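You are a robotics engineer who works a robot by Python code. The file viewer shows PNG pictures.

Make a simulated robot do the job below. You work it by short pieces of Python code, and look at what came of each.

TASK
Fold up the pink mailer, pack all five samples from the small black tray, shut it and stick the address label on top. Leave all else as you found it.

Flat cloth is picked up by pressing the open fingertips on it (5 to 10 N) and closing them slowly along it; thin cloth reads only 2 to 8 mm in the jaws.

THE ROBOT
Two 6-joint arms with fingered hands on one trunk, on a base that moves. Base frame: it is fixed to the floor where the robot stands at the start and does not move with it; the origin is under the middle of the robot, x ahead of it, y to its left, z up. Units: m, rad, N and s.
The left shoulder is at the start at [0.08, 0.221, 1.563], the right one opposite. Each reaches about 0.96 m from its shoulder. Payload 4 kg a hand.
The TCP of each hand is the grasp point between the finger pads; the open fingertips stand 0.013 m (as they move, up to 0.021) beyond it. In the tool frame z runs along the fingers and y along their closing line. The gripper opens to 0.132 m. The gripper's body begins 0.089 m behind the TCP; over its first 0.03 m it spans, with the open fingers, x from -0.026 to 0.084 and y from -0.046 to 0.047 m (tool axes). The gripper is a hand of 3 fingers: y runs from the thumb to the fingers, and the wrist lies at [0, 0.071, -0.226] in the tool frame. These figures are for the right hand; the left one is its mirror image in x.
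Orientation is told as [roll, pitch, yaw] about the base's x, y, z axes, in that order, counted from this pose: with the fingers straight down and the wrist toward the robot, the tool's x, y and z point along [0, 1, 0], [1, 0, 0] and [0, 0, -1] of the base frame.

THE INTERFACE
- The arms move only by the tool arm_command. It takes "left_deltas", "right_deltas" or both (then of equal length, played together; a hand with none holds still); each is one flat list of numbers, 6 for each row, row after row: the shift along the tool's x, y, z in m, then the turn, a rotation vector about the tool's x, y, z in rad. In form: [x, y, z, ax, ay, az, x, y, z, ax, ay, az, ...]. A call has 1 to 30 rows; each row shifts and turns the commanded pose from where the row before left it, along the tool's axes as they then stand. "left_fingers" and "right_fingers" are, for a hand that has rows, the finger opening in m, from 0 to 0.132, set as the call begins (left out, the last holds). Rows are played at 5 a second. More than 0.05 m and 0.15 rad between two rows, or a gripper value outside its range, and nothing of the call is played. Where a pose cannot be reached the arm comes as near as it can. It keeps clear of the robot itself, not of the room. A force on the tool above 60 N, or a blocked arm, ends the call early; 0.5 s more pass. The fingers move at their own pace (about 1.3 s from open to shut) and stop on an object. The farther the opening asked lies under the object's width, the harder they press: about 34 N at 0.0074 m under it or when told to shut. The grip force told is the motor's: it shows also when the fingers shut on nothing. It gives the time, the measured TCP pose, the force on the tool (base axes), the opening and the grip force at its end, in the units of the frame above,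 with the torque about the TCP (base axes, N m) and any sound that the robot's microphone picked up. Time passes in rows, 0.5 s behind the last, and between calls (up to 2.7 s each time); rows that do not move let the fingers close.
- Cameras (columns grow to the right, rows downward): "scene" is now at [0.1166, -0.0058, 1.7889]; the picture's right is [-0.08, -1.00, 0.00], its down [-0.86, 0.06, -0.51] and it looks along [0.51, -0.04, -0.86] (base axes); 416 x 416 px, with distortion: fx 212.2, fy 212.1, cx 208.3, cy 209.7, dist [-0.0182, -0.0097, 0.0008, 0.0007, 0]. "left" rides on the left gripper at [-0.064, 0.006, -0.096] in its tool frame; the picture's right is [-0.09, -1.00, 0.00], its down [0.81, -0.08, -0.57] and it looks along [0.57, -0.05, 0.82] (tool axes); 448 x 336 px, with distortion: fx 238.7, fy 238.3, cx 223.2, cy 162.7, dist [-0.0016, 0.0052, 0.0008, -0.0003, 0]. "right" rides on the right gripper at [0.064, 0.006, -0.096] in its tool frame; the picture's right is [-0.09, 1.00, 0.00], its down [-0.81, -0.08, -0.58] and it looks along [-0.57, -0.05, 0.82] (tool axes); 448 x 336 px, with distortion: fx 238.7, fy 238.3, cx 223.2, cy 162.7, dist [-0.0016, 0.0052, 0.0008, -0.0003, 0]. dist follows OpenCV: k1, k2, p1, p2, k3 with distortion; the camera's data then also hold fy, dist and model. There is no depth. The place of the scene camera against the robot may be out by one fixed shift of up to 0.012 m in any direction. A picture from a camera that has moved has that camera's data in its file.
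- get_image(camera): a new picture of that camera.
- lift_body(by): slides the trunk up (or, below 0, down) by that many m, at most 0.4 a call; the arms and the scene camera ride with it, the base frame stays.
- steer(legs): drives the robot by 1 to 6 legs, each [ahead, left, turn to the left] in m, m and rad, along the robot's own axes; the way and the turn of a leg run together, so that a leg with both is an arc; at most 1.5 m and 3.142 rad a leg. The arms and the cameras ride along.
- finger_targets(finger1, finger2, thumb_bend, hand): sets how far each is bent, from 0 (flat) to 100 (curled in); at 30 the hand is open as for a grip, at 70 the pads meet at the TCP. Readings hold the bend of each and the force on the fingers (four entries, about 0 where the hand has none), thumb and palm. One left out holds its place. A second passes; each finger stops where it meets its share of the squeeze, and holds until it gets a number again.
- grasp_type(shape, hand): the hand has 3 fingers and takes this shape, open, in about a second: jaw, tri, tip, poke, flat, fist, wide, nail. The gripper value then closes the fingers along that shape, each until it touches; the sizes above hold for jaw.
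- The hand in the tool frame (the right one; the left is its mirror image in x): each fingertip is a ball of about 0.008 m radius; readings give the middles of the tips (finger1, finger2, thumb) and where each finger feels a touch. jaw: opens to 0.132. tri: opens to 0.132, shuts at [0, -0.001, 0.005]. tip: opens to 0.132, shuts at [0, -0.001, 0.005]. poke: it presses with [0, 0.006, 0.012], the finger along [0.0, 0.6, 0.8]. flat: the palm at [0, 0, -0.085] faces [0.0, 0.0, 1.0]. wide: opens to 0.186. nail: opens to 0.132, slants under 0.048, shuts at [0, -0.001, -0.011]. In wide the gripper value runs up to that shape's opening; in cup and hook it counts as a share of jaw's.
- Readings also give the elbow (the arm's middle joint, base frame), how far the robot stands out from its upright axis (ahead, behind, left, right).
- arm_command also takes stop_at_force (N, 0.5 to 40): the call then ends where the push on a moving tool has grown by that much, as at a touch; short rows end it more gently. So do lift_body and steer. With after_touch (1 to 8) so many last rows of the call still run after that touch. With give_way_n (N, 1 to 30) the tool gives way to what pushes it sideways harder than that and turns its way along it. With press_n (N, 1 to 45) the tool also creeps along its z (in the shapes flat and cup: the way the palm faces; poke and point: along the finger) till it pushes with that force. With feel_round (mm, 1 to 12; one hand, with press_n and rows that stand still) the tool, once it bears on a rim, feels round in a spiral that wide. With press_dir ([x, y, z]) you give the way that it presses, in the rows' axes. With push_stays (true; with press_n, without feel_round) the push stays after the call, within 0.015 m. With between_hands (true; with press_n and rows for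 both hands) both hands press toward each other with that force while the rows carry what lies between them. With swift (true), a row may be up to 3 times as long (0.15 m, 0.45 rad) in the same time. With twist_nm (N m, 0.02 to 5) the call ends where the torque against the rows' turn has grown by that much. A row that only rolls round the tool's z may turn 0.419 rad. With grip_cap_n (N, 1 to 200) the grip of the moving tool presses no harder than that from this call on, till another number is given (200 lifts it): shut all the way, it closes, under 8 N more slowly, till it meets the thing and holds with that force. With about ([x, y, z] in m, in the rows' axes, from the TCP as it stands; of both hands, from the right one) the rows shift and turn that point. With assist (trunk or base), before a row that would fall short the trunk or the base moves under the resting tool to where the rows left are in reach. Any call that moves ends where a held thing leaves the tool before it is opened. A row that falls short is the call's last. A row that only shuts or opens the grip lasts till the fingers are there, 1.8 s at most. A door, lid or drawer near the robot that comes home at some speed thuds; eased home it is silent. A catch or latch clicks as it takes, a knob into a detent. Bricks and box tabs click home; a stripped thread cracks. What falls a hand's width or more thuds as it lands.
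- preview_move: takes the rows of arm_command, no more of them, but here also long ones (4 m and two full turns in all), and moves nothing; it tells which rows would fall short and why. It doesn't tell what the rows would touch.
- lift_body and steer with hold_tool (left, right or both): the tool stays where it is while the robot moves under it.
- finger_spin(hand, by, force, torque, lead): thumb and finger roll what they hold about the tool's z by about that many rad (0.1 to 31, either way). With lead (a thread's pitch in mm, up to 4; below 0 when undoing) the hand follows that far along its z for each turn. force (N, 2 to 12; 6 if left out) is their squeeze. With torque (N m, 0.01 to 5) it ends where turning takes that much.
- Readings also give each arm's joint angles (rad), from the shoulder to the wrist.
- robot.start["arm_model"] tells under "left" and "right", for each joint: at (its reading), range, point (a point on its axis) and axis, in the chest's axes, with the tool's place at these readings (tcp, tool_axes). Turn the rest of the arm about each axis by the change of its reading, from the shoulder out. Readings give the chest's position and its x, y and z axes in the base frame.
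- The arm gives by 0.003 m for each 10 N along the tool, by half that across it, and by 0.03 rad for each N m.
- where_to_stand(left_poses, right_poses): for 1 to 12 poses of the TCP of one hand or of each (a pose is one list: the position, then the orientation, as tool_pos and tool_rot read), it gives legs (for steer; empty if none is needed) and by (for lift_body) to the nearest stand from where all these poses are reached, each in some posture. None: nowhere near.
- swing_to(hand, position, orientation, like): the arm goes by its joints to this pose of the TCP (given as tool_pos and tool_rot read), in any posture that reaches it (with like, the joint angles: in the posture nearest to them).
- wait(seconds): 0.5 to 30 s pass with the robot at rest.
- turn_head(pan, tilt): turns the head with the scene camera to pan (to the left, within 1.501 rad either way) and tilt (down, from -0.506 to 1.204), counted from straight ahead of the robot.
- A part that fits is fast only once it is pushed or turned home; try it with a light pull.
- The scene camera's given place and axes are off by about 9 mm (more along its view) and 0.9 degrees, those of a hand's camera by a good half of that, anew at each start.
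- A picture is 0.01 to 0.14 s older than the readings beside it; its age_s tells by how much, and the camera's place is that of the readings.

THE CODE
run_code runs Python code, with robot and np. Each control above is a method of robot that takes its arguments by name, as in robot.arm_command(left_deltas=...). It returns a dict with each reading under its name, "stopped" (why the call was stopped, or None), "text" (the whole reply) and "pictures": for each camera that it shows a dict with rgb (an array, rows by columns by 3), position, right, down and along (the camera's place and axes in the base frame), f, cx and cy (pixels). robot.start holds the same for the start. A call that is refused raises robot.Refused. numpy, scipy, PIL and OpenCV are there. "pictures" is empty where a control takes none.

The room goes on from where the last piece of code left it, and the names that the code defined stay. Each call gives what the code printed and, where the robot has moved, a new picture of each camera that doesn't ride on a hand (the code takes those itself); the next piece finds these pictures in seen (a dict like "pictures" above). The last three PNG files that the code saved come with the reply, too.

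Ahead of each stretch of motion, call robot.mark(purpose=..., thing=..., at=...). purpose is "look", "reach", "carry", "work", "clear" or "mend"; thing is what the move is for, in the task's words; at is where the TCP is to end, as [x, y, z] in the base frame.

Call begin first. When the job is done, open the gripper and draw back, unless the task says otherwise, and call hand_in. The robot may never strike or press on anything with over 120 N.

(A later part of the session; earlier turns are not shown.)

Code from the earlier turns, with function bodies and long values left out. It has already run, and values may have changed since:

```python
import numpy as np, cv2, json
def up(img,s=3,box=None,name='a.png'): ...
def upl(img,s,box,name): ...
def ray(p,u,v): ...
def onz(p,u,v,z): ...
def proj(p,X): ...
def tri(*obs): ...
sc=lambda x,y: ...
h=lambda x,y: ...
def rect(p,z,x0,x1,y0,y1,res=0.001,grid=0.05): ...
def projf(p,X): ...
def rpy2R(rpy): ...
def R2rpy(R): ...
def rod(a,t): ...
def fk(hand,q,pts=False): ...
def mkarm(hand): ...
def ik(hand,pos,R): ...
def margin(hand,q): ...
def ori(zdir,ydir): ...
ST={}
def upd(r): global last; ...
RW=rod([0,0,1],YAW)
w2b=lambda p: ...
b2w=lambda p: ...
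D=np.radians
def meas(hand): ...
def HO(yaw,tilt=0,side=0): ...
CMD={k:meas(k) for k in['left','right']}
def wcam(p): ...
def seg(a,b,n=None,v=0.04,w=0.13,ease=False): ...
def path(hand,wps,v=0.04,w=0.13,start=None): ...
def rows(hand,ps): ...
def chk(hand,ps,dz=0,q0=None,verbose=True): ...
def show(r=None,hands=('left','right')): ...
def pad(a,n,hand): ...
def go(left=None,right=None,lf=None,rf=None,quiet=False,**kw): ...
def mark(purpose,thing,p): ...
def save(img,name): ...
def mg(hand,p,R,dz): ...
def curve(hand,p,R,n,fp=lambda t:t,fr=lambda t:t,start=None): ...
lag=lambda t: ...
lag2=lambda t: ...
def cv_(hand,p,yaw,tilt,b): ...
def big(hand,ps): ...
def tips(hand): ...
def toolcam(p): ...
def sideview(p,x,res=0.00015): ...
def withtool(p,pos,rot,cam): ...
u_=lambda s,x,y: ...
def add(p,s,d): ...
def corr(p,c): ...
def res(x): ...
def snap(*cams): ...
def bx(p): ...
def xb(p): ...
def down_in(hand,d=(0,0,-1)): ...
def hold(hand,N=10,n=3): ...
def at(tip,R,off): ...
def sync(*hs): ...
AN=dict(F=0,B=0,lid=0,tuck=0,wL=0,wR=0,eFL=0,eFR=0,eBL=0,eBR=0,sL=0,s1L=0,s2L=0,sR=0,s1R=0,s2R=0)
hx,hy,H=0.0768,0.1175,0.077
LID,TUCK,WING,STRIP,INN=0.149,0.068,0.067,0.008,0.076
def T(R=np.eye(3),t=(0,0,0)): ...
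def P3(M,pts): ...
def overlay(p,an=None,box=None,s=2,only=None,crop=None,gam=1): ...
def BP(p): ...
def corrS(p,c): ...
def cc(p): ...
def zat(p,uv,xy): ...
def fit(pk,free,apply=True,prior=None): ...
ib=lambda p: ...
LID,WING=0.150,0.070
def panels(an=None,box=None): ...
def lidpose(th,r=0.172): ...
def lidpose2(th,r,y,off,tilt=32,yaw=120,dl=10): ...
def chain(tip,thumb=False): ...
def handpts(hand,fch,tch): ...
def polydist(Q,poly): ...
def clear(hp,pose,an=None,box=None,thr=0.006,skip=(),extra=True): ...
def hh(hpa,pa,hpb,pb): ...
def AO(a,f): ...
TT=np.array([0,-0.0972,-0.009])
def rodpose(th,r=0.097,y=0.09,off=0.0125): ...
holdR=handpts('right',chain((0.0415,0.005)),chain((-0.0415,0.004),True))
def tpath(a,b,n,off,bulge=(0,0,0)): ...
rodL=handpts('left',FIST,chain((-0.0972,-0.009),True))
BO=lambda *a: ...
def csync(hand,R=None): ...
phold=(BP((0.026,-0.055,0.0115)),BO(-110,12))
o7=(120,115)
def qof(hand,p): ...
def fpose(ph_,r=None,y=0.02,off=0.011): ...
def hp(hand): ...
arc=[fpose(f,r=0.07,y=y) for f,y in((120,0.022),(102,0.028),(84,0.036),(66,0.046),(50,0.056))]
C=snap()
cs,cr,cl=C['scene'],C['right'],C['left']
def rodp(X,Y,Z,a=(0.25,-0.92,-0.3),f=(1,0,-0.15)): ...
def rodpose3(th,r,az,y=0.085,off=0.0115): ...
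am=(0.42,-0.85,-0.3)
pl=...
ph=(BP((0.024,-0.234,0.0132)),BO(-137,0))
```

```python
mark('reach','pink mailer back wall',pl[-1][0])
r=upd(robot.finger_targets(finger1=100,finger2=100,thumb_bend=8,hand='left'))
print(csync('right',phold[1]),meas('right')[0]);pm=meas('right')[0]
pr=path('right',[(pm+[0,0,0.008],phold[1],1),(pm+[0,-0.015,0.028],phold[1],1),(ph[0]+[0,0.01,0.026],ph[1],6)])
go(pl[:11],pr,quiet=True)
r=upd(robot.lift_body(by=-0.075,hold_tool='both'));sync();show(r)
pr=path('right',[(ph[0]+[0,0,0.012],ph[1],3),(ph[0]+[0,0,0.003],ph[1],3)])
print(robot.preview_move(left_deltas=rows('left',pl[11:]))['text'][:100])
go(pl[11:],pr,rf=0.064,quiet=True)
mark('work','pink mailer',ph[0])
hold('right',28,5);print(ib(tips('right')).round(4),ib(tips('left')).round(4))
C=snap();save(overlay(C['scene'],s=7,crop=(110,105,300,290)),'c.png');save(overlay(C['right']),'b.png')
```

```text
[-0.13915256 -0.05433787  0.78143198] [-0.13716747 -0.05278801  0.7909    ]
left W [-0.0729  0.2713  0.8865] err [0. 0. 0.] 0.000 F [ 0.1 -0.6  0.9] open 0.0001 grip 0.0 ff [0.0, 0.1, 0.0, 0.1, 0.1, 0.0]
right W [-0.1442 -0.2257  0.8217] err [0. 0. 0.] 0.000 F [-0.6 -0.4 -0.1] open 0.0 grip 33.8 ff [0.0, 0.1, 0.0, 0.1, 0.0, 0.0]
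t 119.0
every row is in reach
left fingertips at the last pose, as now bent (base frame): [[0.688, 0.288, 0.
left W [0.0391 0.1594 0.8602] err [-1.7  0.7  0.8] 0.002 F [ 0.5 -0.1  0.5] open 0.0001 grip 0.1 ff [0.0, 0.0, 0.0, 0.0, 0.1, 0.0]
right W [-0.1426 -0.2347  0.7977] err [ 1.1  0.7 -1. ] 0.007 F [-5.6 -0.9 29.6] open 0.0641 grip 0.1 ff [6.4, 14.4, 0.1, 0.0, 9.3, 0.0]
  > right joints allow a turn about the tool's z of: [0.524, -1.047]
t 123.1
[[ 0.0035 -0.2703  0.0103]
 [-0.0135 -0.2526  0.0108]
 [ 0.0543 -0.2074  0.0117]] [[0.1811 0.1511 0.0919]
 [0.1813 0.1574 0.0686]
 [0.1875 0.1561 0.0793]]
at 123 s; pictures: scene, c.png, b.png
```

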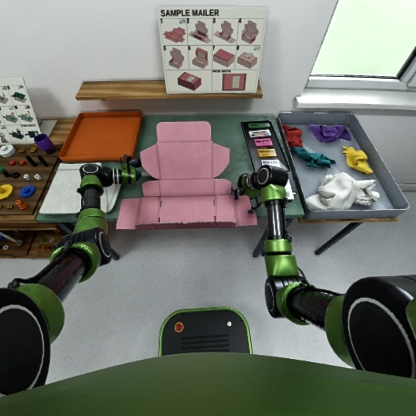

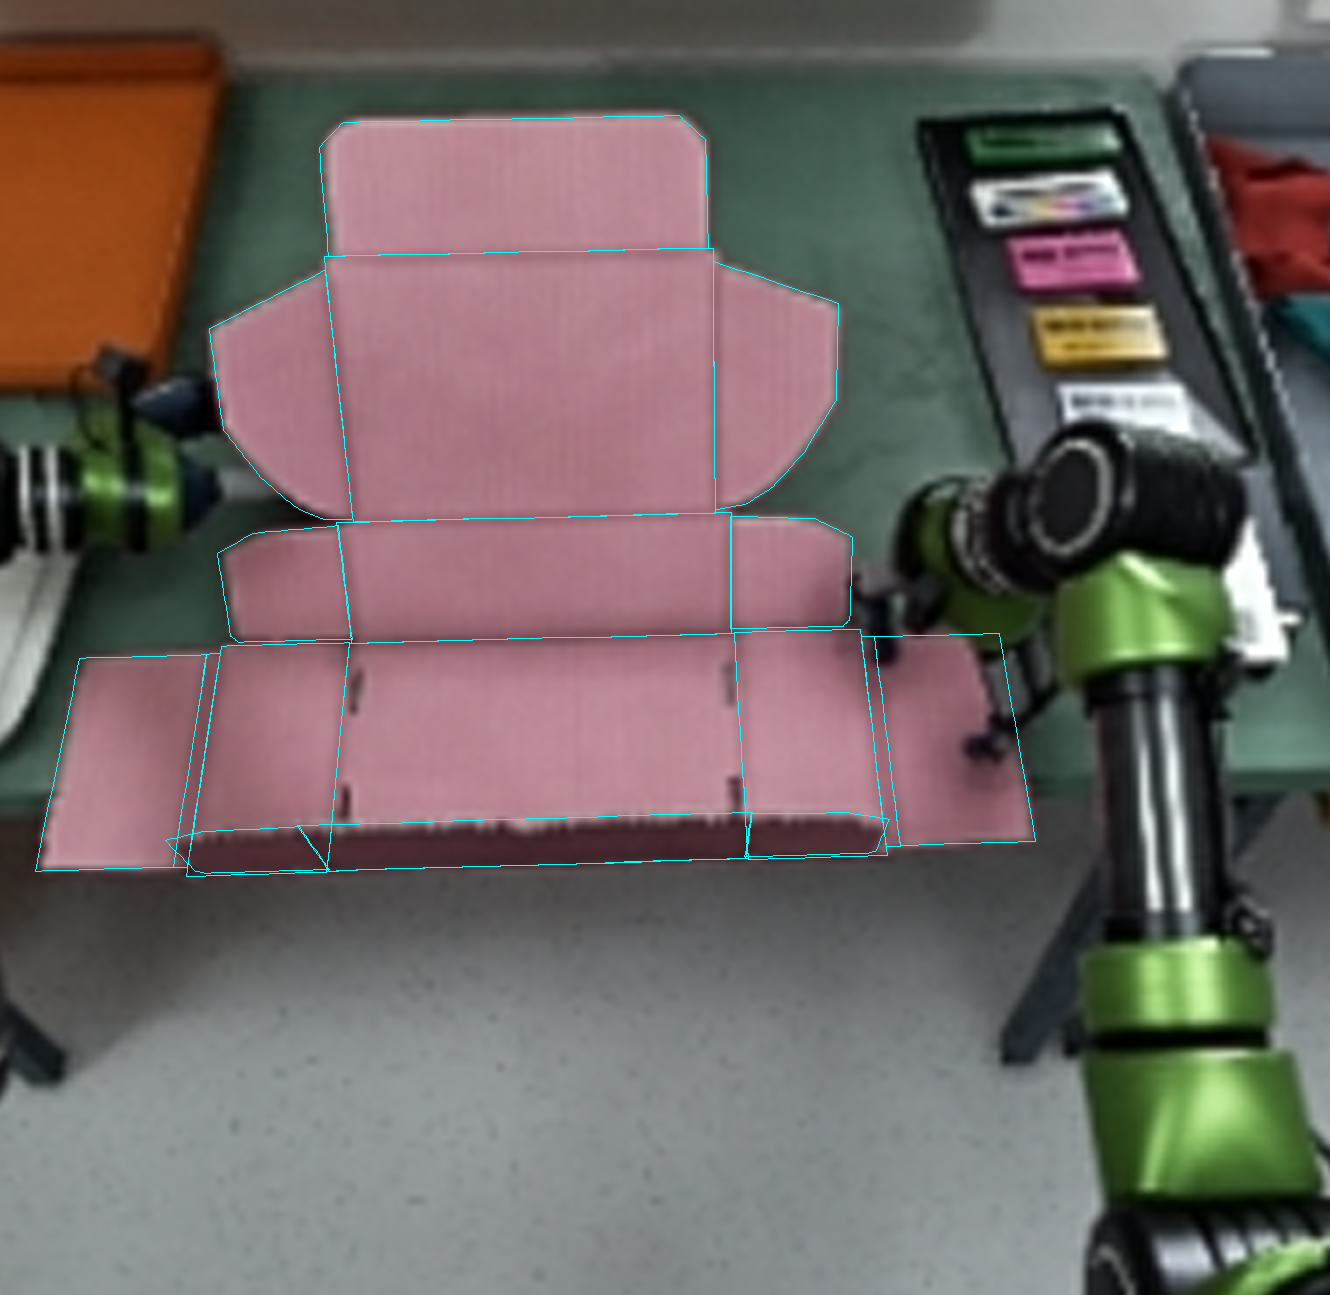

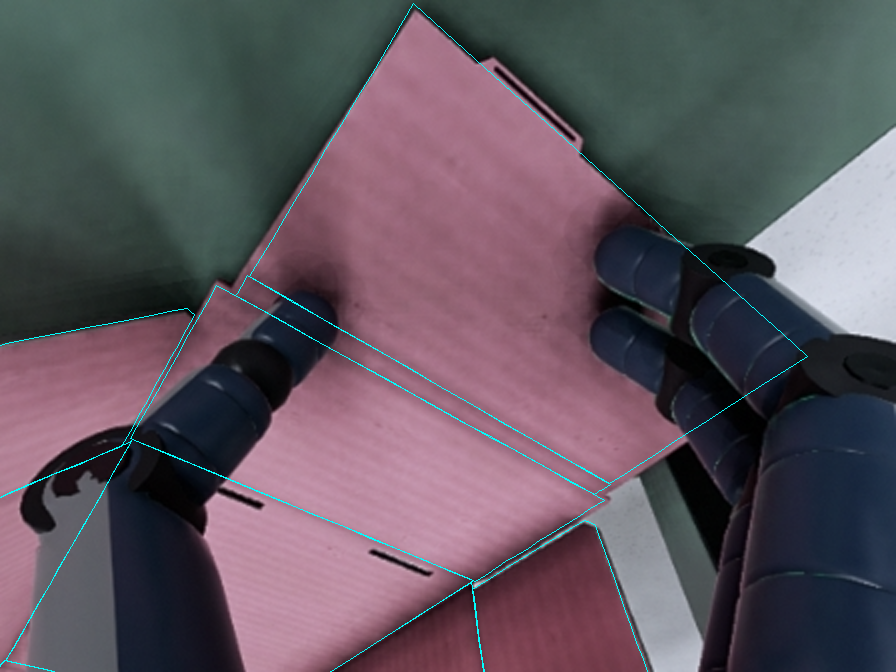

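```python
print(ST['left_shape'],ST['left_bend'],ST['left_fingertips'],ST['left_grip_force'])
r=upd(robot.finger_targets(finger1=66,finger2=66,thumb_bend=8,hand='left'))
print(ST['left_shape'],ST['left_bend'],ST['left_fingertips'],ST['left_finger forces']);show(r)
```

```text
fingers [87.0, 85.0, 55.0] [[-0.0119, -0.0209, -0.0163], [0.0118, -0.0178, -0.0126], [0.0001, -0.0143, -0.0102]] 0.1
fingers [66.0, 66.0, 19.0] [[-0.0117, 0.0134, 0.0046], [0.0122, 0.0142, 0.0053], [-0.0004, -0.0951, -0.0074]] [0.0, 0.0, 0.0, 0.0, 0.6, 0.0]
left W [0.0407 0.1591 0.858 ] err [-0.1  0.4 -1.4] 0.003 F [ 0.2 -0.1 -0.2] open 0.0957 grip 0.8 ff [0.0, 0.0, 0.0, 0.0, 0.6, 0.0]
right W [-0.1425 -0.2345  0.7974] err [ 0.1  0.1 -0.3] 0.002 F [-6.1 -3.  27.9] open 0.0642 grip 0.0 ff [5.1, 12.5, 0.1, 0.0, 11.2, 0.1]
t 125.2
at 125 s; pictures: scene
```

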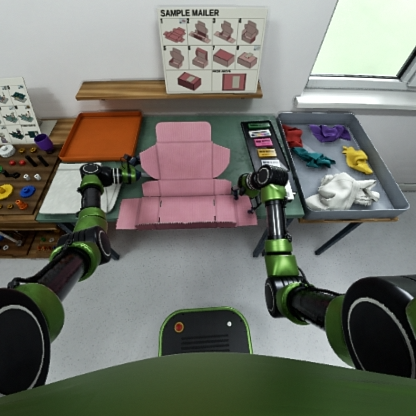

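```python
rodL=handpts('left',chain((0.014,0.005)),chain((-0.0972,-0.009),True))
ks=[(68,0.096,-0.27),(81,0.096,-0.26),(94,0.095,-0.28),(106,0.091,-0.33),(116,0.087,-0.38),(125,0.083,-0.43),(132,0.080,-0.48)]
ps=[rodpose3(t,r_,az,off=np.interp(t,[68,120],[0.014,0.0115])) for t,r_,az in ks]
print([clear(rodL,p,dict(B=k[0])) for p,k in zip(ps,ks)]);print(big('left',ps))
mark('work','pink mailer back wall',ps[-1][0])
go(ps);print(ST['left_touch'],ib(tips('left'))[2])
go([rodpose3(t,r_,az) for t,r_,az in[(136,0.078,-0.5),(139,0.077,-0.51),(142,0.076,-0.52)]],stop_at_force=3);print(ib(tips('left'))[2])
for s in(2,4,8):
    r=upd(robot.wait(seconds=s));print(s,(RW.T@np.array(ST['left_contact_force'])).round(2),ST['left_finger forces'])
C=snap();AN.update(B=138);save(overlay(C['scene'],s=7,crop=(110,105,300,290)),'c.png');save(overlay(C['right']),'b.png')
```

```text
[['lid/thm -6', 'wL/thm -6'], ['lid/thm -6', 'wL/thm -5'], ['lid/thm -5', 'wL/thm -5'], ['lid/thm -4', 'wL/thm -3'], ['B/thd 5', 'lid/thm -2', 'wL/thm -1'], ['B/thd 3', 'lid/thm 0', 'wL/thm 1'], ['B/thd 2', 'lid/thd 1', 'wL/thm 3']]
(np.float64(0.022), np.float64(0.05))
left W [-0.0693  0.1537  0.8702] err [-1.7  0.9  0.6] 0.005 F [0.9 0.2 1.1] open 0.0928 grip 1.0 ff [0.0, 0.1, 0.0, 0.0, 1.6, 0.1]
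right W [-0.1426 -0.2346  0.7975] err [-0.   0.1 -0.2] 0.007 F [-5.9 -3.3 29. ] open 0.0642 grip 0.2 ff [6.6, 10.6, 0.1, 0.0, 11.1, 0.0]
  > left joints allow a turn about the tool's z of: [3.142, -2.618]
t 127.0
[None, None, [0.0051, -0.0988, -0.0105]] [0.03598621 0.08850911 0.06766976]
left W [-0.0771  0.1523  0.8639] err [-1.9  0.5  3.2] 0.008 F [1.4 0.1 3.9] open 0.0928 grip 1.9 ff [0.0, 0.0, 0.1, 0.0, 3.4, 0.0]
right W [-0.1427 -0.2347  0.7972] err [-0.1 -0.  -0.5] 0.006 F [-4.7 -1.9 27.3] open 0.0644 grip 0.1 ff [9.0, 9.6, 0.1, 0.0, 8.7, 0.0]
  > left joints allow a turn about the tool's z of: [3.142, -2.618]
t 128.0
[0.02810935 0.08785592 0.0594268 ]
2 [1.75 0.41 3.2 ] [0.0, 0.1, 0.0, 0.1, 2.6, 0.0]
4 [ 1.41 -0.52  2.6 ] [0.0, 0.0, 0.0, 0.1, 2.7, 0.0]
8 [0.76 0.95 2.4 ] [0.0, 0.0, 0.0, 0.0, 2.6, 0.0]
at 142 s; pictures: scene, c.png, b.png
```

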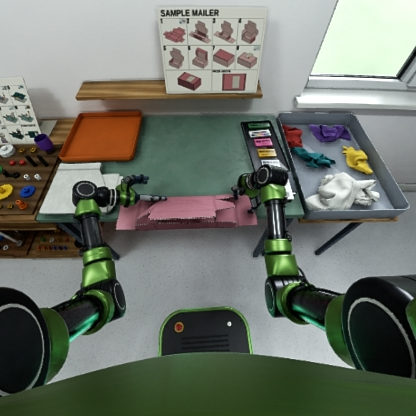

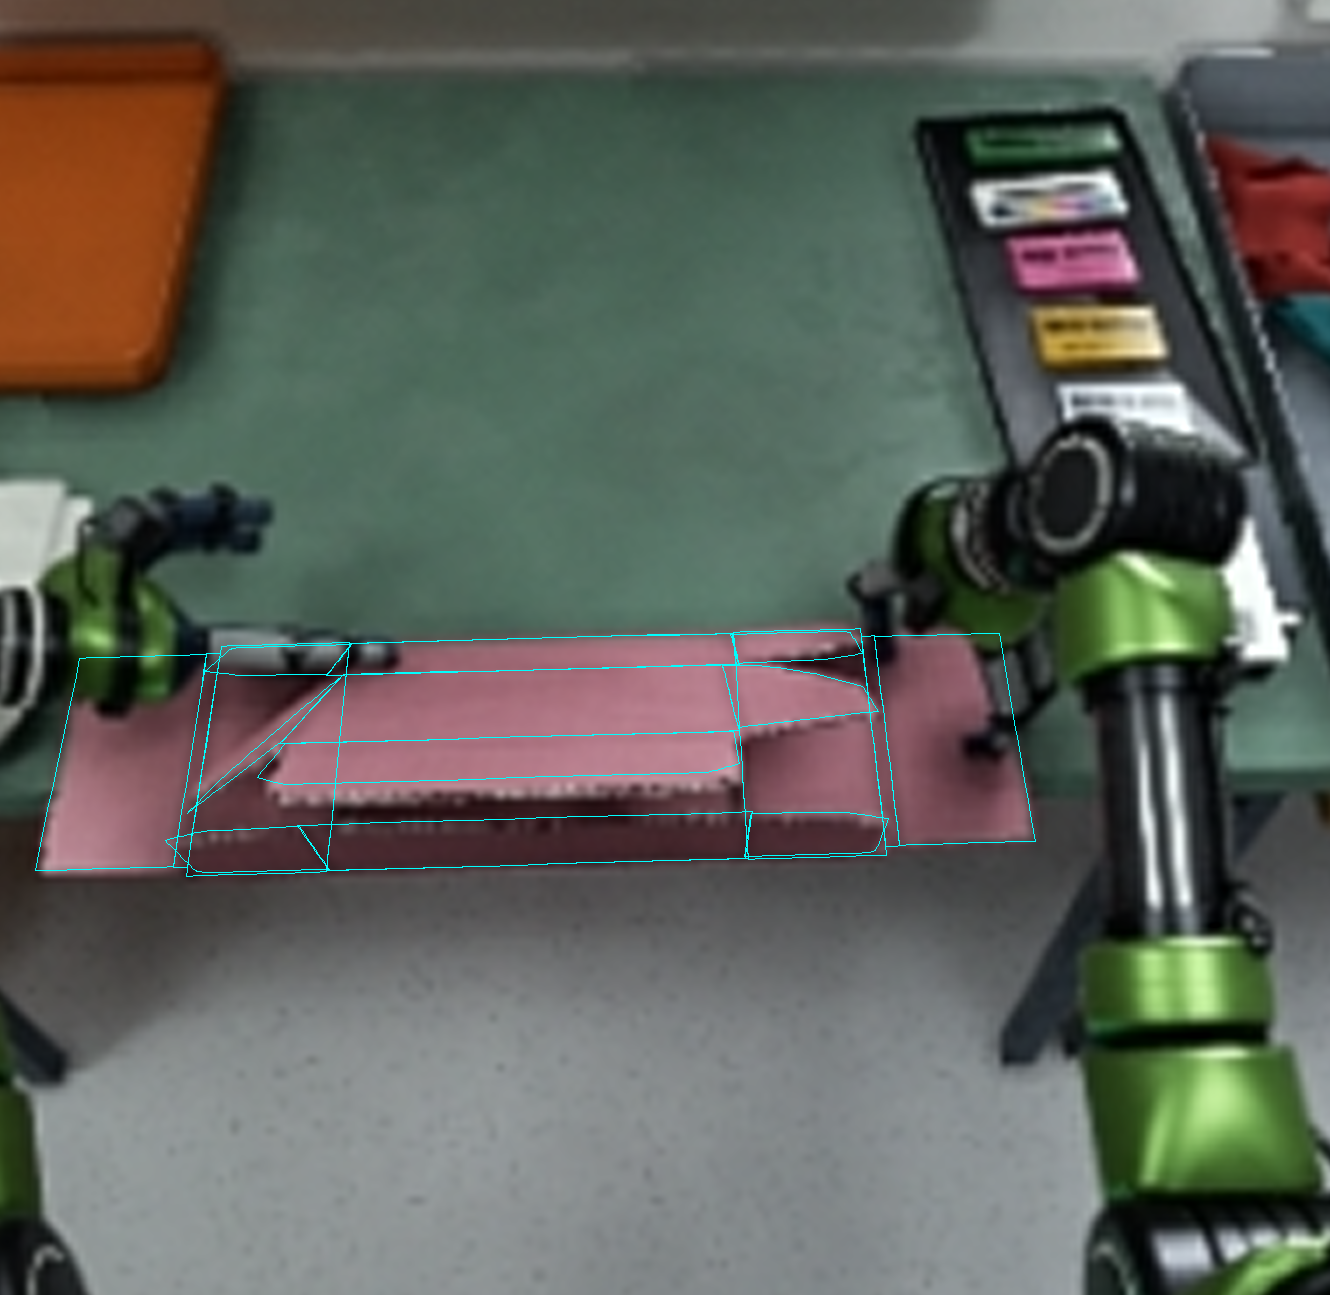

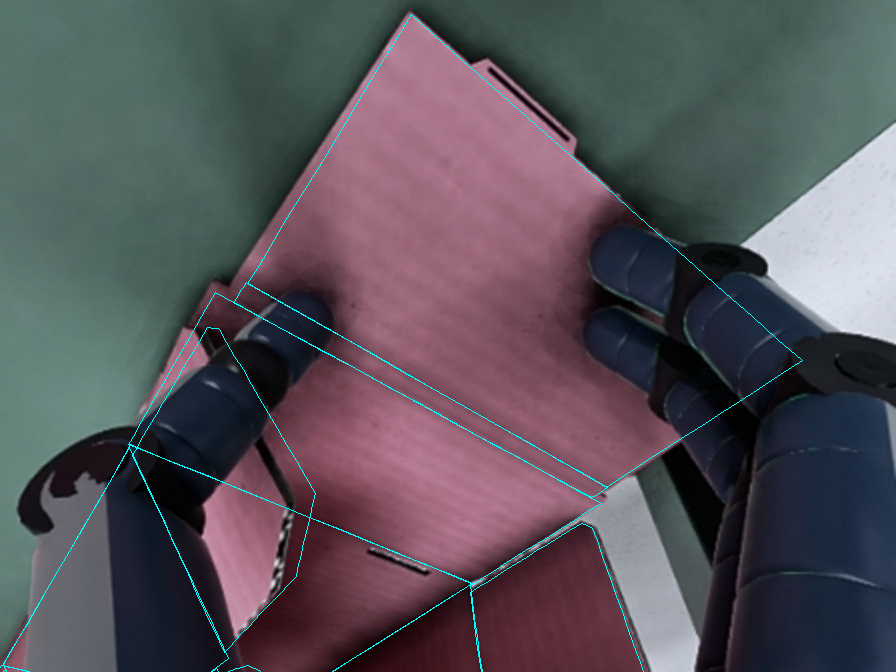

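```python
ks=[(128,0.082,-0.45),(114,0.088,-0.38),(100,0.093,-0.3),(88,0.095,-0.28)]
ps=[rodpose3(t,r_,az,off=np.interp(t,[68,120],[0.014,0.0115])) for t,r_,az in ks]
mark('clear','pink mailer back wall',ps[-1][0])
go(ps);print(ST['left_touch'],ib(tips('left'))[2])
C=snap();AN.update(B=92);save(overlay(C['scene'],s=7,crop=(110,105,300,290)),'c.png')
```

```text
left W [-0.0091  0.1573  0.8846] err [-1.5  1.2  1.6] 0.007 F [ 0.4 -0.3 -0.7] open 0.0936 grip 0.1 ff [0.0, 0.0, 0.1, 0.0, 0.0, 0.0]
right W [-0.1422 -0.2343  0.7974] err [ 0.4  0.3 -0.3] 0.006 F [-3.8 -1.9 28.3] open 0.0638 grip 0.1 ff [7.3, 12.0, 0.1, 0.1, 8.9, 0.0]
  > left joints allow a turn about the tool's z of: [3.142, -2.618]
t 143.4
[None, None, [0.0044, -0.1007, -0.0048]] [0.09613259 0.0881359  0.09543242]
at 143 s; pictures: scene, c.png
```

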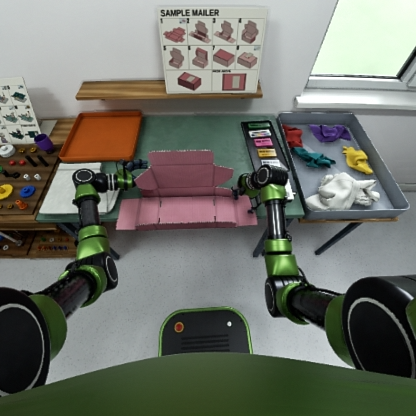

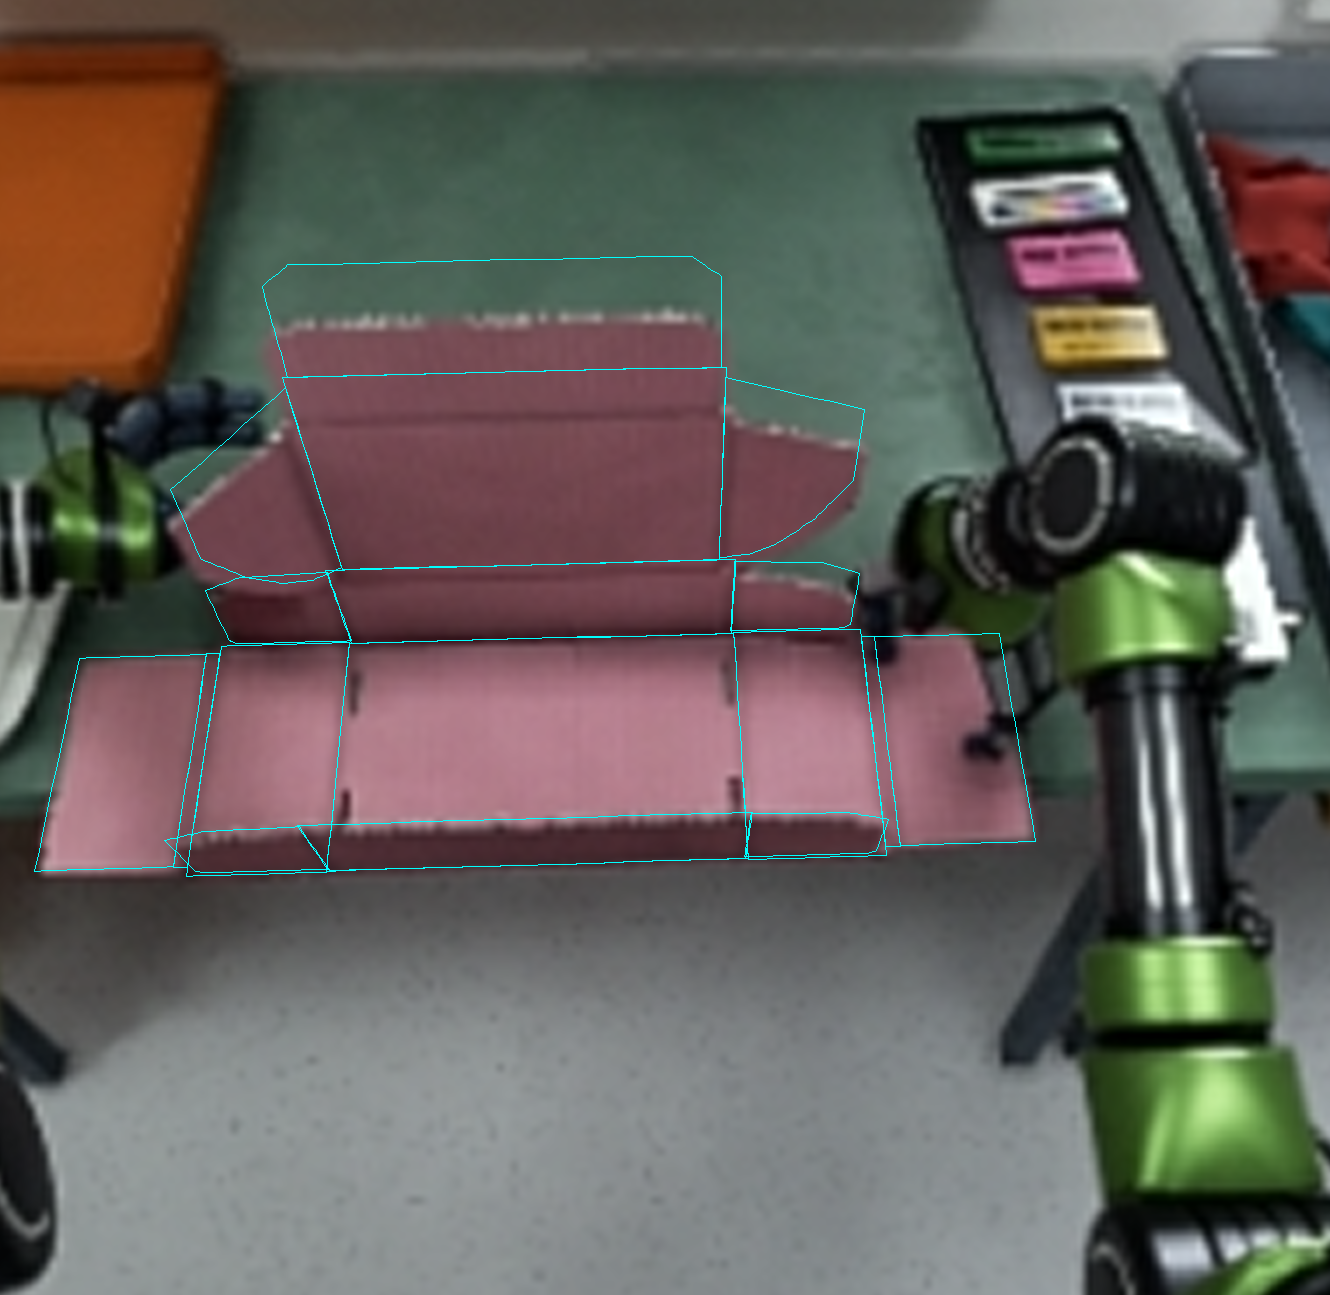

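```python
C=snap();cs=C['scene'];o7=(110,105)
print(ST['t'])
save(overlay(C['scene'],dict(B=100),s=7,crop=(110,105,300,290)),'c.png');save(overlay(C['left'],dict(B=100)),'a.png');save(overlay(C['right'],dict(B=100)),'b.png')
```

```text
143.4
at 143 s; pictures: c.png, a.png, b.png
```

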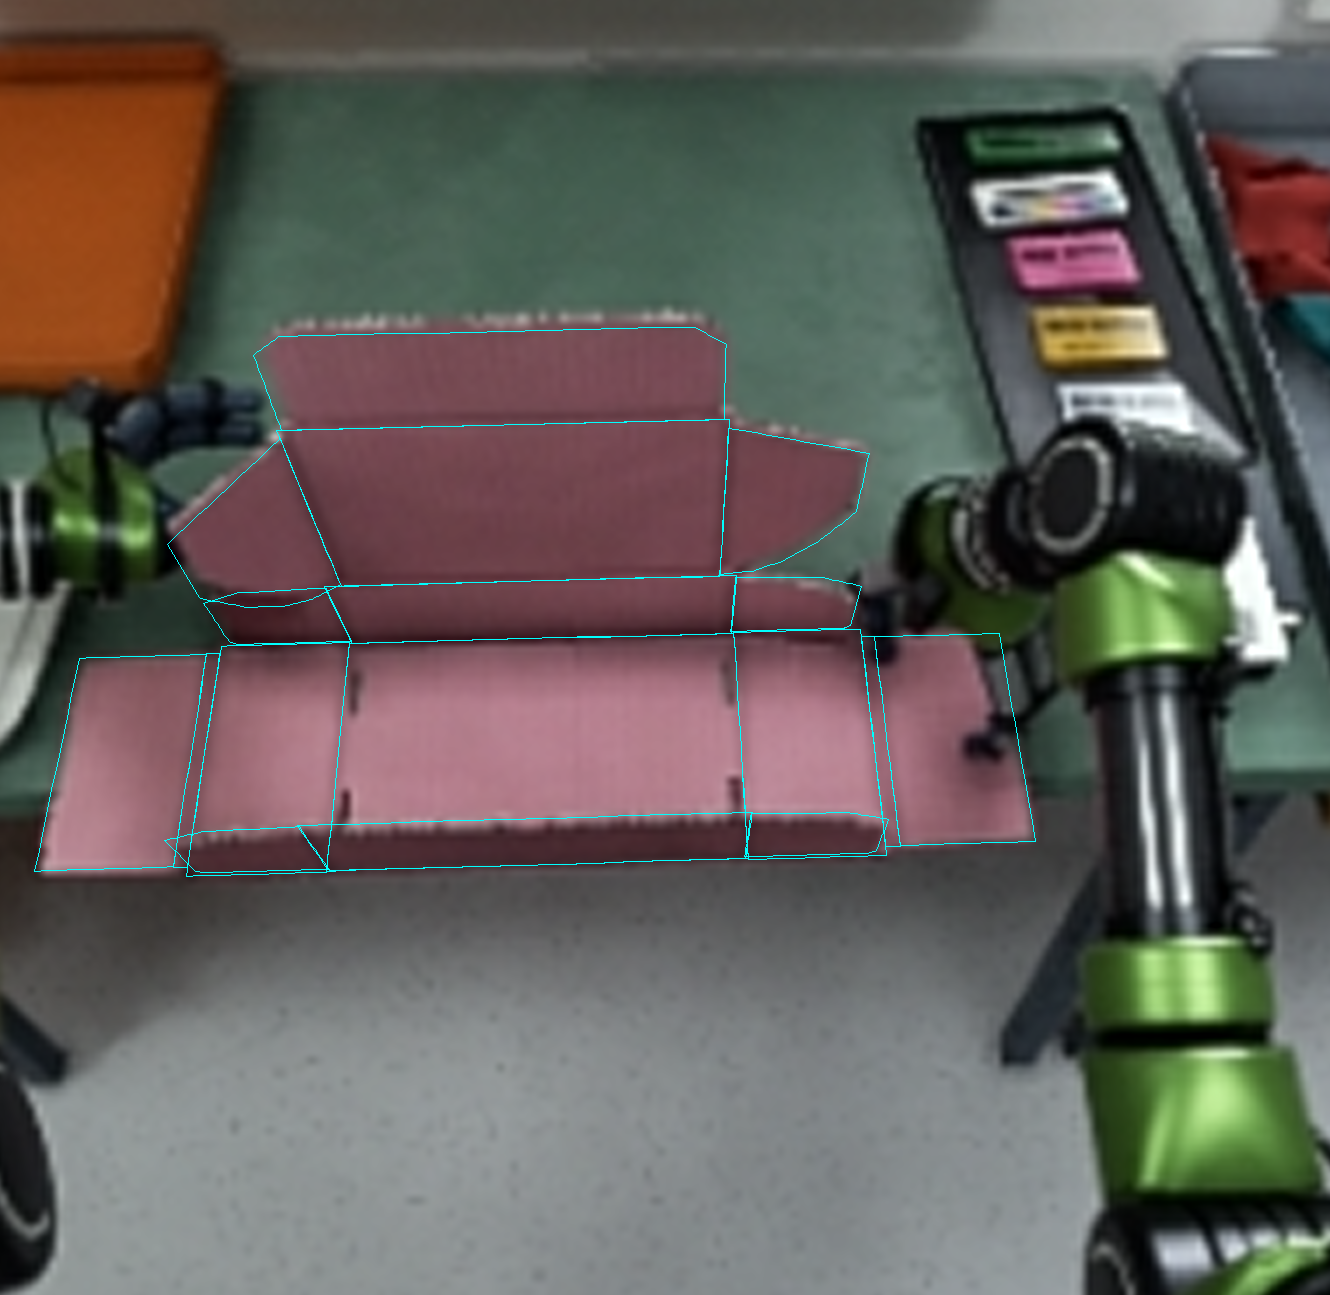

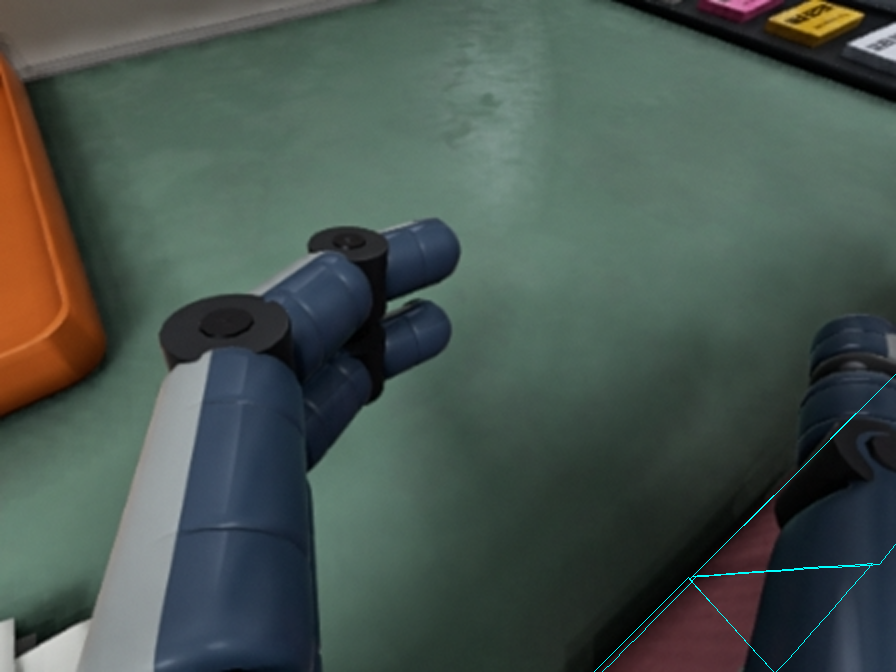

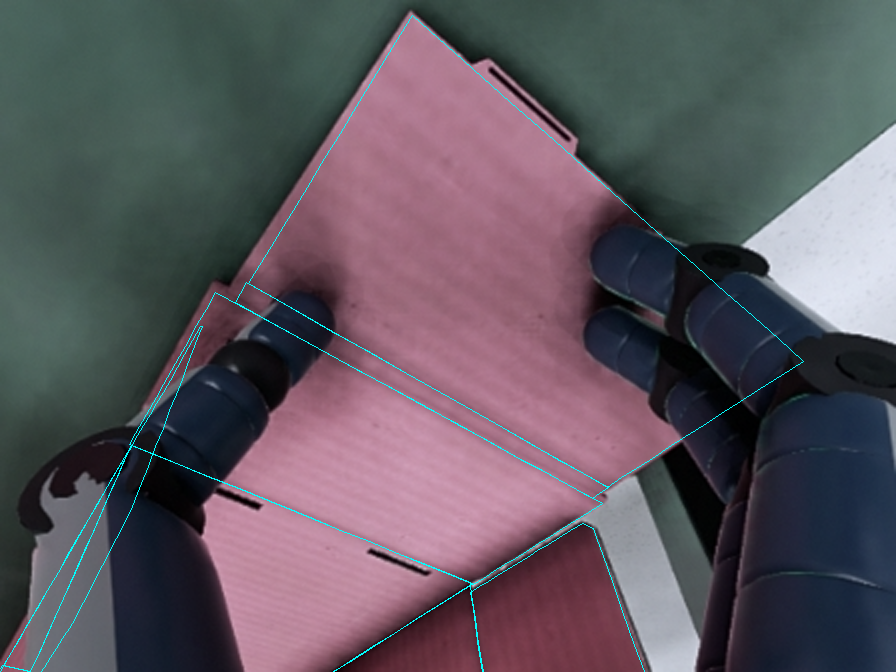

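```python
AN.update(B=98.5,wL=35)
shutR=handpts('right',chain((0.004,0.003)),chain((-0.004,0.002),True))
phold=(BP((0.006,-0.052,0.012)),BO(-125,20))
print(clear(shutR,phold,dict(B=104),skip=('base',),thr=0.015),mg('right',*phold,0))
def earpt(n,e,wall,s=0.055,h=0.036,off=0.011):
    M=panels({n:e,n[1]:wall})[n][0];sg=1 if (n[2]=='L')==(n[1]=='B') else -1
    return P3(M,[(s,-sg*h,-off)])[0]
def earpose(n,e,wall,a,f,**k):return at(earpt(n,e,wall,**k),AO(a,f),TT)
aB=(0.25,-0.92,-0.32);fB=(1,0,-0.05)
sweepBL=[(e,np.interp(e,[0,60,100,135],[97,94,90,85])) for e in(0,22,44,66,88,108,122,133)]
for e,w in sweepBL:
    p=earpose('eBL',e,w,aB,fB);print(e,ib(earpt('eBL',e,w)).round(3),clear(rodL,p,dict(B=w,eBL=e)),hh(rodL,p,shutR,phold),mg('left',*p,0))
ap=path('left',[rodp(0.098,0.135,0.085,aB,fB)+(2,),rodp(0.102,0.185,0.06,aB,fB)+(2,),rodp(0.098,0.175,0.04,aB,fB)+(1,)])
print([clear(rodL,p) for p in ap]);chk('left',ap)
print(csync('right',ph[1]));pm=meas('right')[0]
pr=path('right',[(pm+[0,0,0.008],ph[1],1),(pm+[-0.012,0.012,0.03],ph[1],1),(phold[0]+[-0.005,-0.02,0.028],phold[1],5),(phold[0]+[0,0,0.004],phold[1],2)])
print([clear(holdR if i<5 else shutR,p) for i,p in enumerate(pr)],big('right',pr))
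print(robot.preview_move(left_deltas=rows('left',ap+[earpose('eBL',e,w,aB,fB) for e,w in sweepBL]))['text'][:200])
```

```text
['lid/cam 4', 'wR/cam -6', 'table/f1d 2']  0.68( 2.3)
0 [0.083 0.17  0.037] ['eBL/thm -5'] thd-thp 199  0.28(-0.3)
22 [0.063 0.171 0.035] ['eBL/thd 1'] thd-thp 194  0.26(-0.3)
44 [0.044 0.163 0.033] ['eBL/thd 1'] thd-thp 183  0.24(-0.2)
66 [0.029 0.148 0.033] ['eBL/thd 1'] thd-thp 168  0.24(-0.2)
88 [0.021 0.128 0.035] ['eBL/thd 1'] thd-thp 148  0.26(-0.2)
108 [0.022 0.109 0.037] ['eBL/thd 1'] thd-thp 128  0.29(-0.1)
122 [0.026 0.096 0.039] ['eBL/thd 1'] thd-thp 115  0.31(-0.1)
133 [0.032 0.086 0.04 ] ['eBL/thd 1'] thd-thp 106  0.34(-0.1)
[[], [], [], [], []]
left n 5 min margin 0.27 at 3 max step 0.15 q end [ 0.45  0.57  0.    0.79  1.2  -1.71 -0.31]
[-0.14302603 -0.23497765  0.7845    ]
[['eBR/thm 2'], [], [], [], [], ['wR/cam 3'], [], ['wR/cam 6'], ['base/f1d 4', 'wR/cam 5']] (np.float64(0.03), np.float64(0.081))
every row is in reach
left fingertips at the last pose, as now bent (base frame): [[0.62, 0.32, 0.857], [0.621, 0.328, 0.835], [0.53, 0.271, 0.824]]
at 143 s; pictures: scene
```

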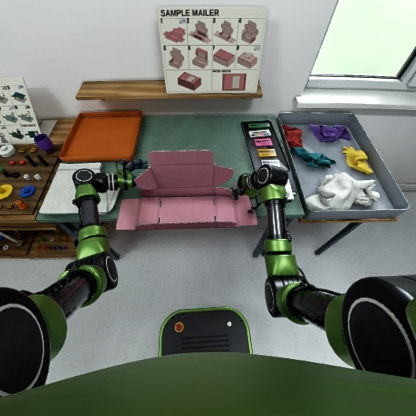

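```python
ps=ap+[earpose('eBL',e,w,aB,fB,s=0.059) for e,w in sweepBL];print(big('left',ps))
mark('work','pink mailer back left ear',ps[-1][0])
go(ps);print(ST['left_touch'],ib(tips('left'))[2])
AN.update(B=88,eBL=130)
C=snap();save(overlay(C['scene'],s=7,crop=(110,105,300,290)),'c.png');save(overlay(C['left']),'a.png');save(overlay(C['right']),'b.png')
```

```text
(np.float64(0.028), np.float64(0.082))
left W [-0.0746  0.154   0.8437] err [-2.6  1.4  0.6] 0.004 F [-0.8  2.1 -0.1] open 0.0936 grip 0.8 ff [0.0, 0.0, 0.0, 0.1, 0.9, 0.0]
right W [-0.1422 -0.2344  0.7974] err [ 0.9  0.5 12.9] 0.011 F [-3.5 -2.7 27.5] open 0.0639 grip 0.1 ff [5.9, 14.0, 0.1, 0.1, 8.5, 0.0]
  > left joints allow a turn about the tool's z of: [2.793, -2.967]
t 146.6
[None, None, [-0.0019, -0.094, 0.0015]] [0.03144218 0.08639938 0.04049273]
at 147 s; pictures: scene, c.png, a.png, b.png
```

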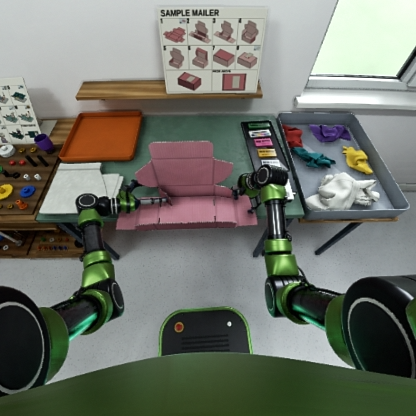

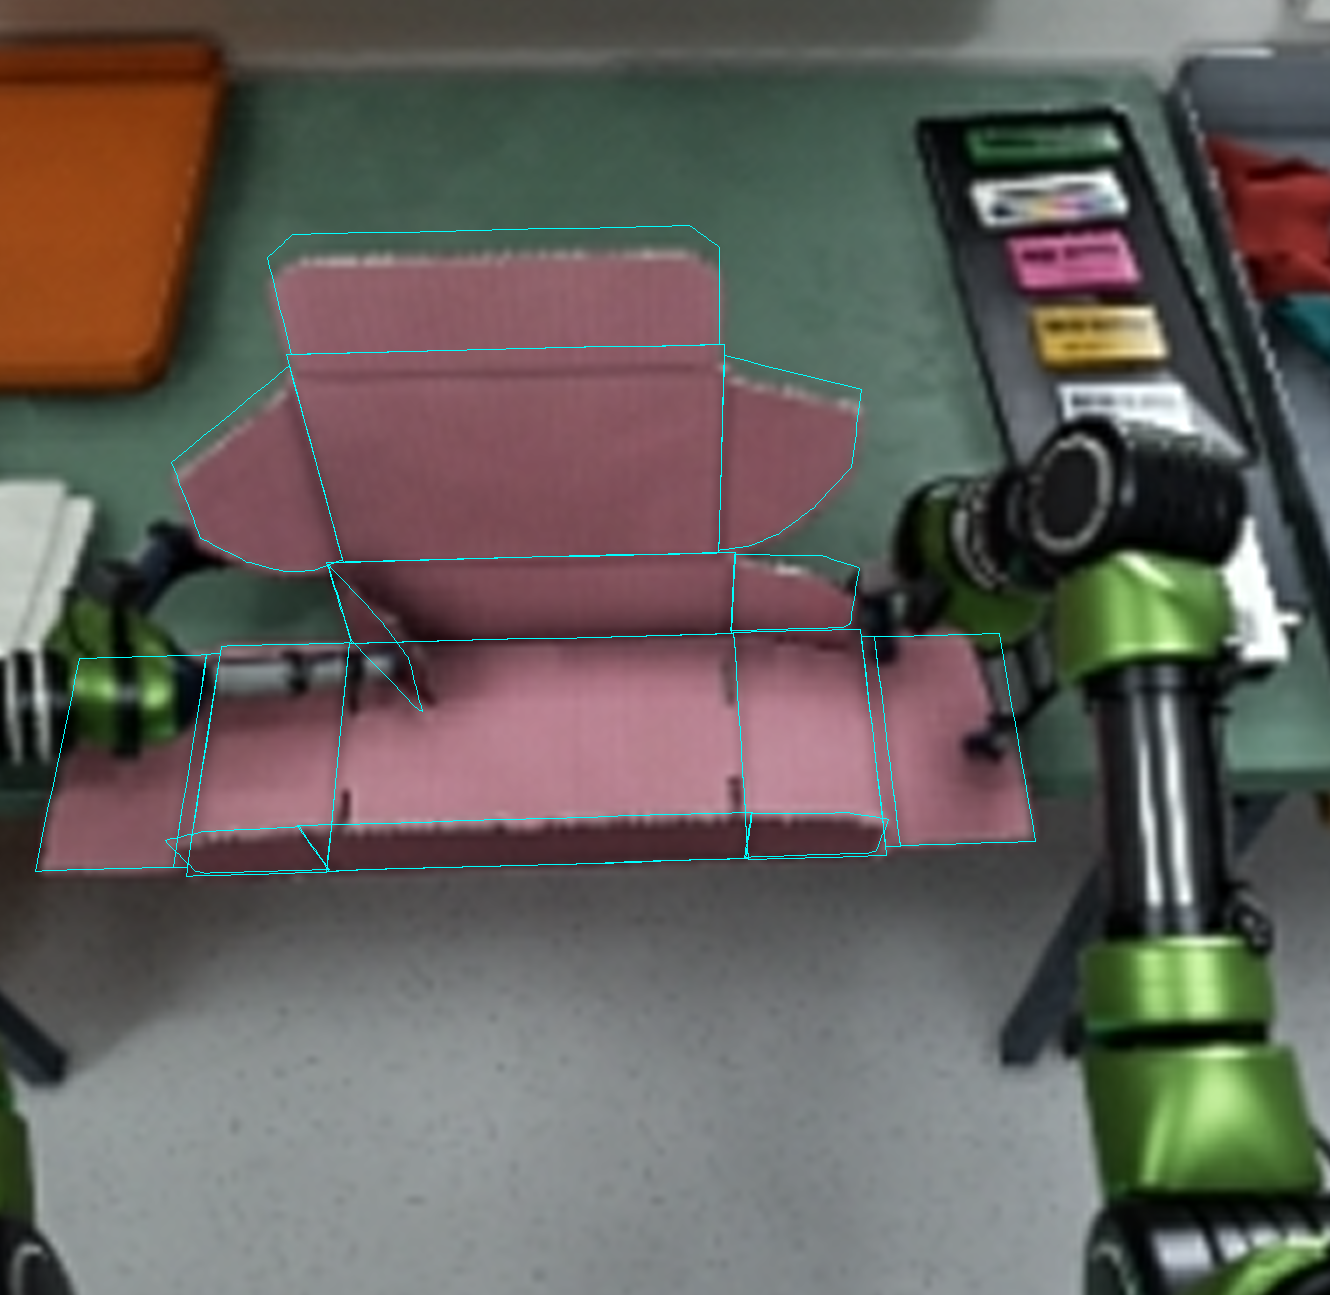

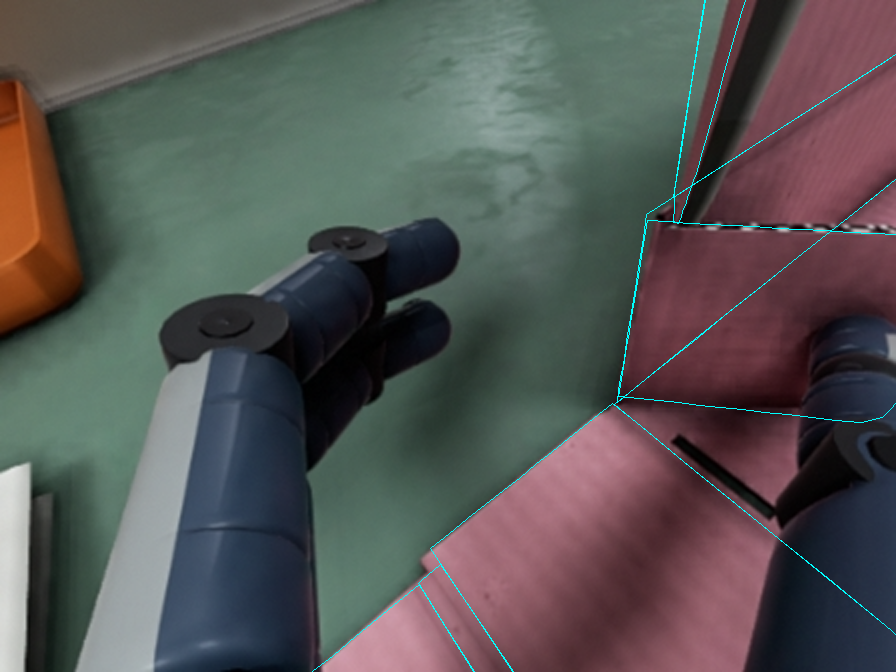

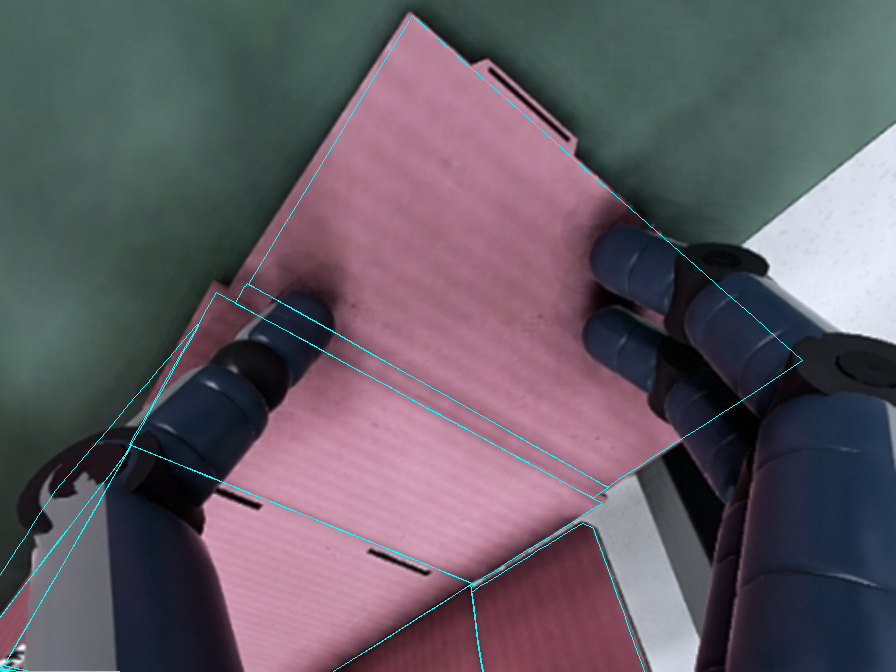

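```python
r=upd(robot.wait(seconds=7));print(ST['left_finger forces'])
AN.update(B=92,eBL=85)
aF=(0.5,-0.82,-0.32);fF=(0.85,0.5,-0.05)
def mixa(t):return tuple(np.array(aF)*(1-t)+np.array((0.3,-0.9,-0.34))*t),tuple(np.array(fF)*(1-t)+np.array((1,0.25,-0.05))*t)
sweepFL=[(e,np.interp(e,[0,30,90,135],[86,91,86,76])) for e in(0,22,44,66,88,108,123,135)]
pe=[earpose('eFL',e,w,*mixa(min(e/100,1)),s=0.059) for e,w in sweepFL]
for (e,w),p in zip(sweepFL,pe):print(e,clear(rodL,p,dict(F=w,eFL=e)),mg('left',*p,0))
ap=path('left',[rodp(0.016,0.125,0.04,aB,fB)+(2,),rodp(-0.015,0.175,0.046,*mixa(0.6))+(2,),rodp(-0.06,0.208,0.055,aF,fF)+(2,),rodp(-0.10,0.208,0.05,aF,fF)+(2,),rodp(-0.108,0.18,0.038,aF,fF)+(2,)])
print([clear(rodL,p) for p in ap]);chk('left',ap+pe);print(big('left',ap+pe))
tx=robot.preview_move(left_deltas=rows('left',ap+pe))['text'];print(tx[:250])
```

```text
[0.0, 0.1, 0.1, 0.0, 0.6, 0.0]
0 ['eFL/thd 1']  0.23(-0.0)
22 ['eFL/thd 1']  0.24(-0.0)
44 ['eFL/thd 1']  0.25(-0.0)
66 ['eFL/thd 1']  0.26(-0.0)
88 ['eFL/thd 1']  0.26(-0.0)
108 ['eFL/thd 1']  0.27( 0.0)
123 ['eFL/thd 1']  0.30( 0.0)
135 ['eFL/thd 1']  0.31( 0.0)
[['eBL/thd -7'], ['eBL/thd -6'], [], [], [], [], [], [], [], []]
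left n 18 min margin 0.14 at 7 max step 0.10 q end [ 0.4   0.    0.    1.63  1.23 -1.7   0.04]
(np.float64(0.037), np.float64(0.09))
every row is in reach
left fingertips at the last pose, as now bent (base frame): [[0.55, 0.343, 0.86], [0.549, 0.351, 0.838], [0.462, 0.287, 0.83]]
at 154 s; pictures: scene
```

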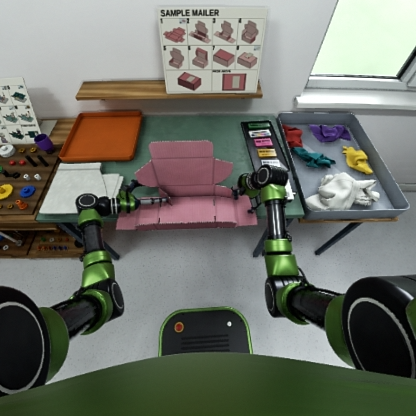

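```python
mark('work','pink mailer front left ear',pe[-1][0])
go(ap+pe);print(ST['left_touch'],ib(tips('left'))[2])
AN.update(F=76,eFL=132)
C=snap();save(overlay(C['scene'],s=7,crop=(110,105,300,290)),'c.png');save(overlay(C['left']),'a.png');save(overlay(C['right']),'b.png')
```

```text
left W [-0.1447  0.1565  0.8474] err [-1.5  0.6  0.7] 0.003 F [ 0.3  0.1 -0.7] open 0.0932 grip 0.6 ff [0.1, 0.1, 0.1, 0.1, 0.4, 0.0]
right W [-0.1419 -0.2351  0.7964] err [ 1.2 -0.1 11.9] 0.006 F [-2.  -0.6 27.1] open 0.0639 grip 0.1 ff [5.1, 12.9, 0.0, 0.0, 9.8, 0.0]
  > left joints allow a turn about the tool's z of: [3.142, -2.967]
t 157.7
[None, None, [-0.005, -0.1026, -0.0019]] [-0.03314828  0.08492893  0.0481334 ]
at 158 s; pictures: scene, c.png, a.png, b.png
```

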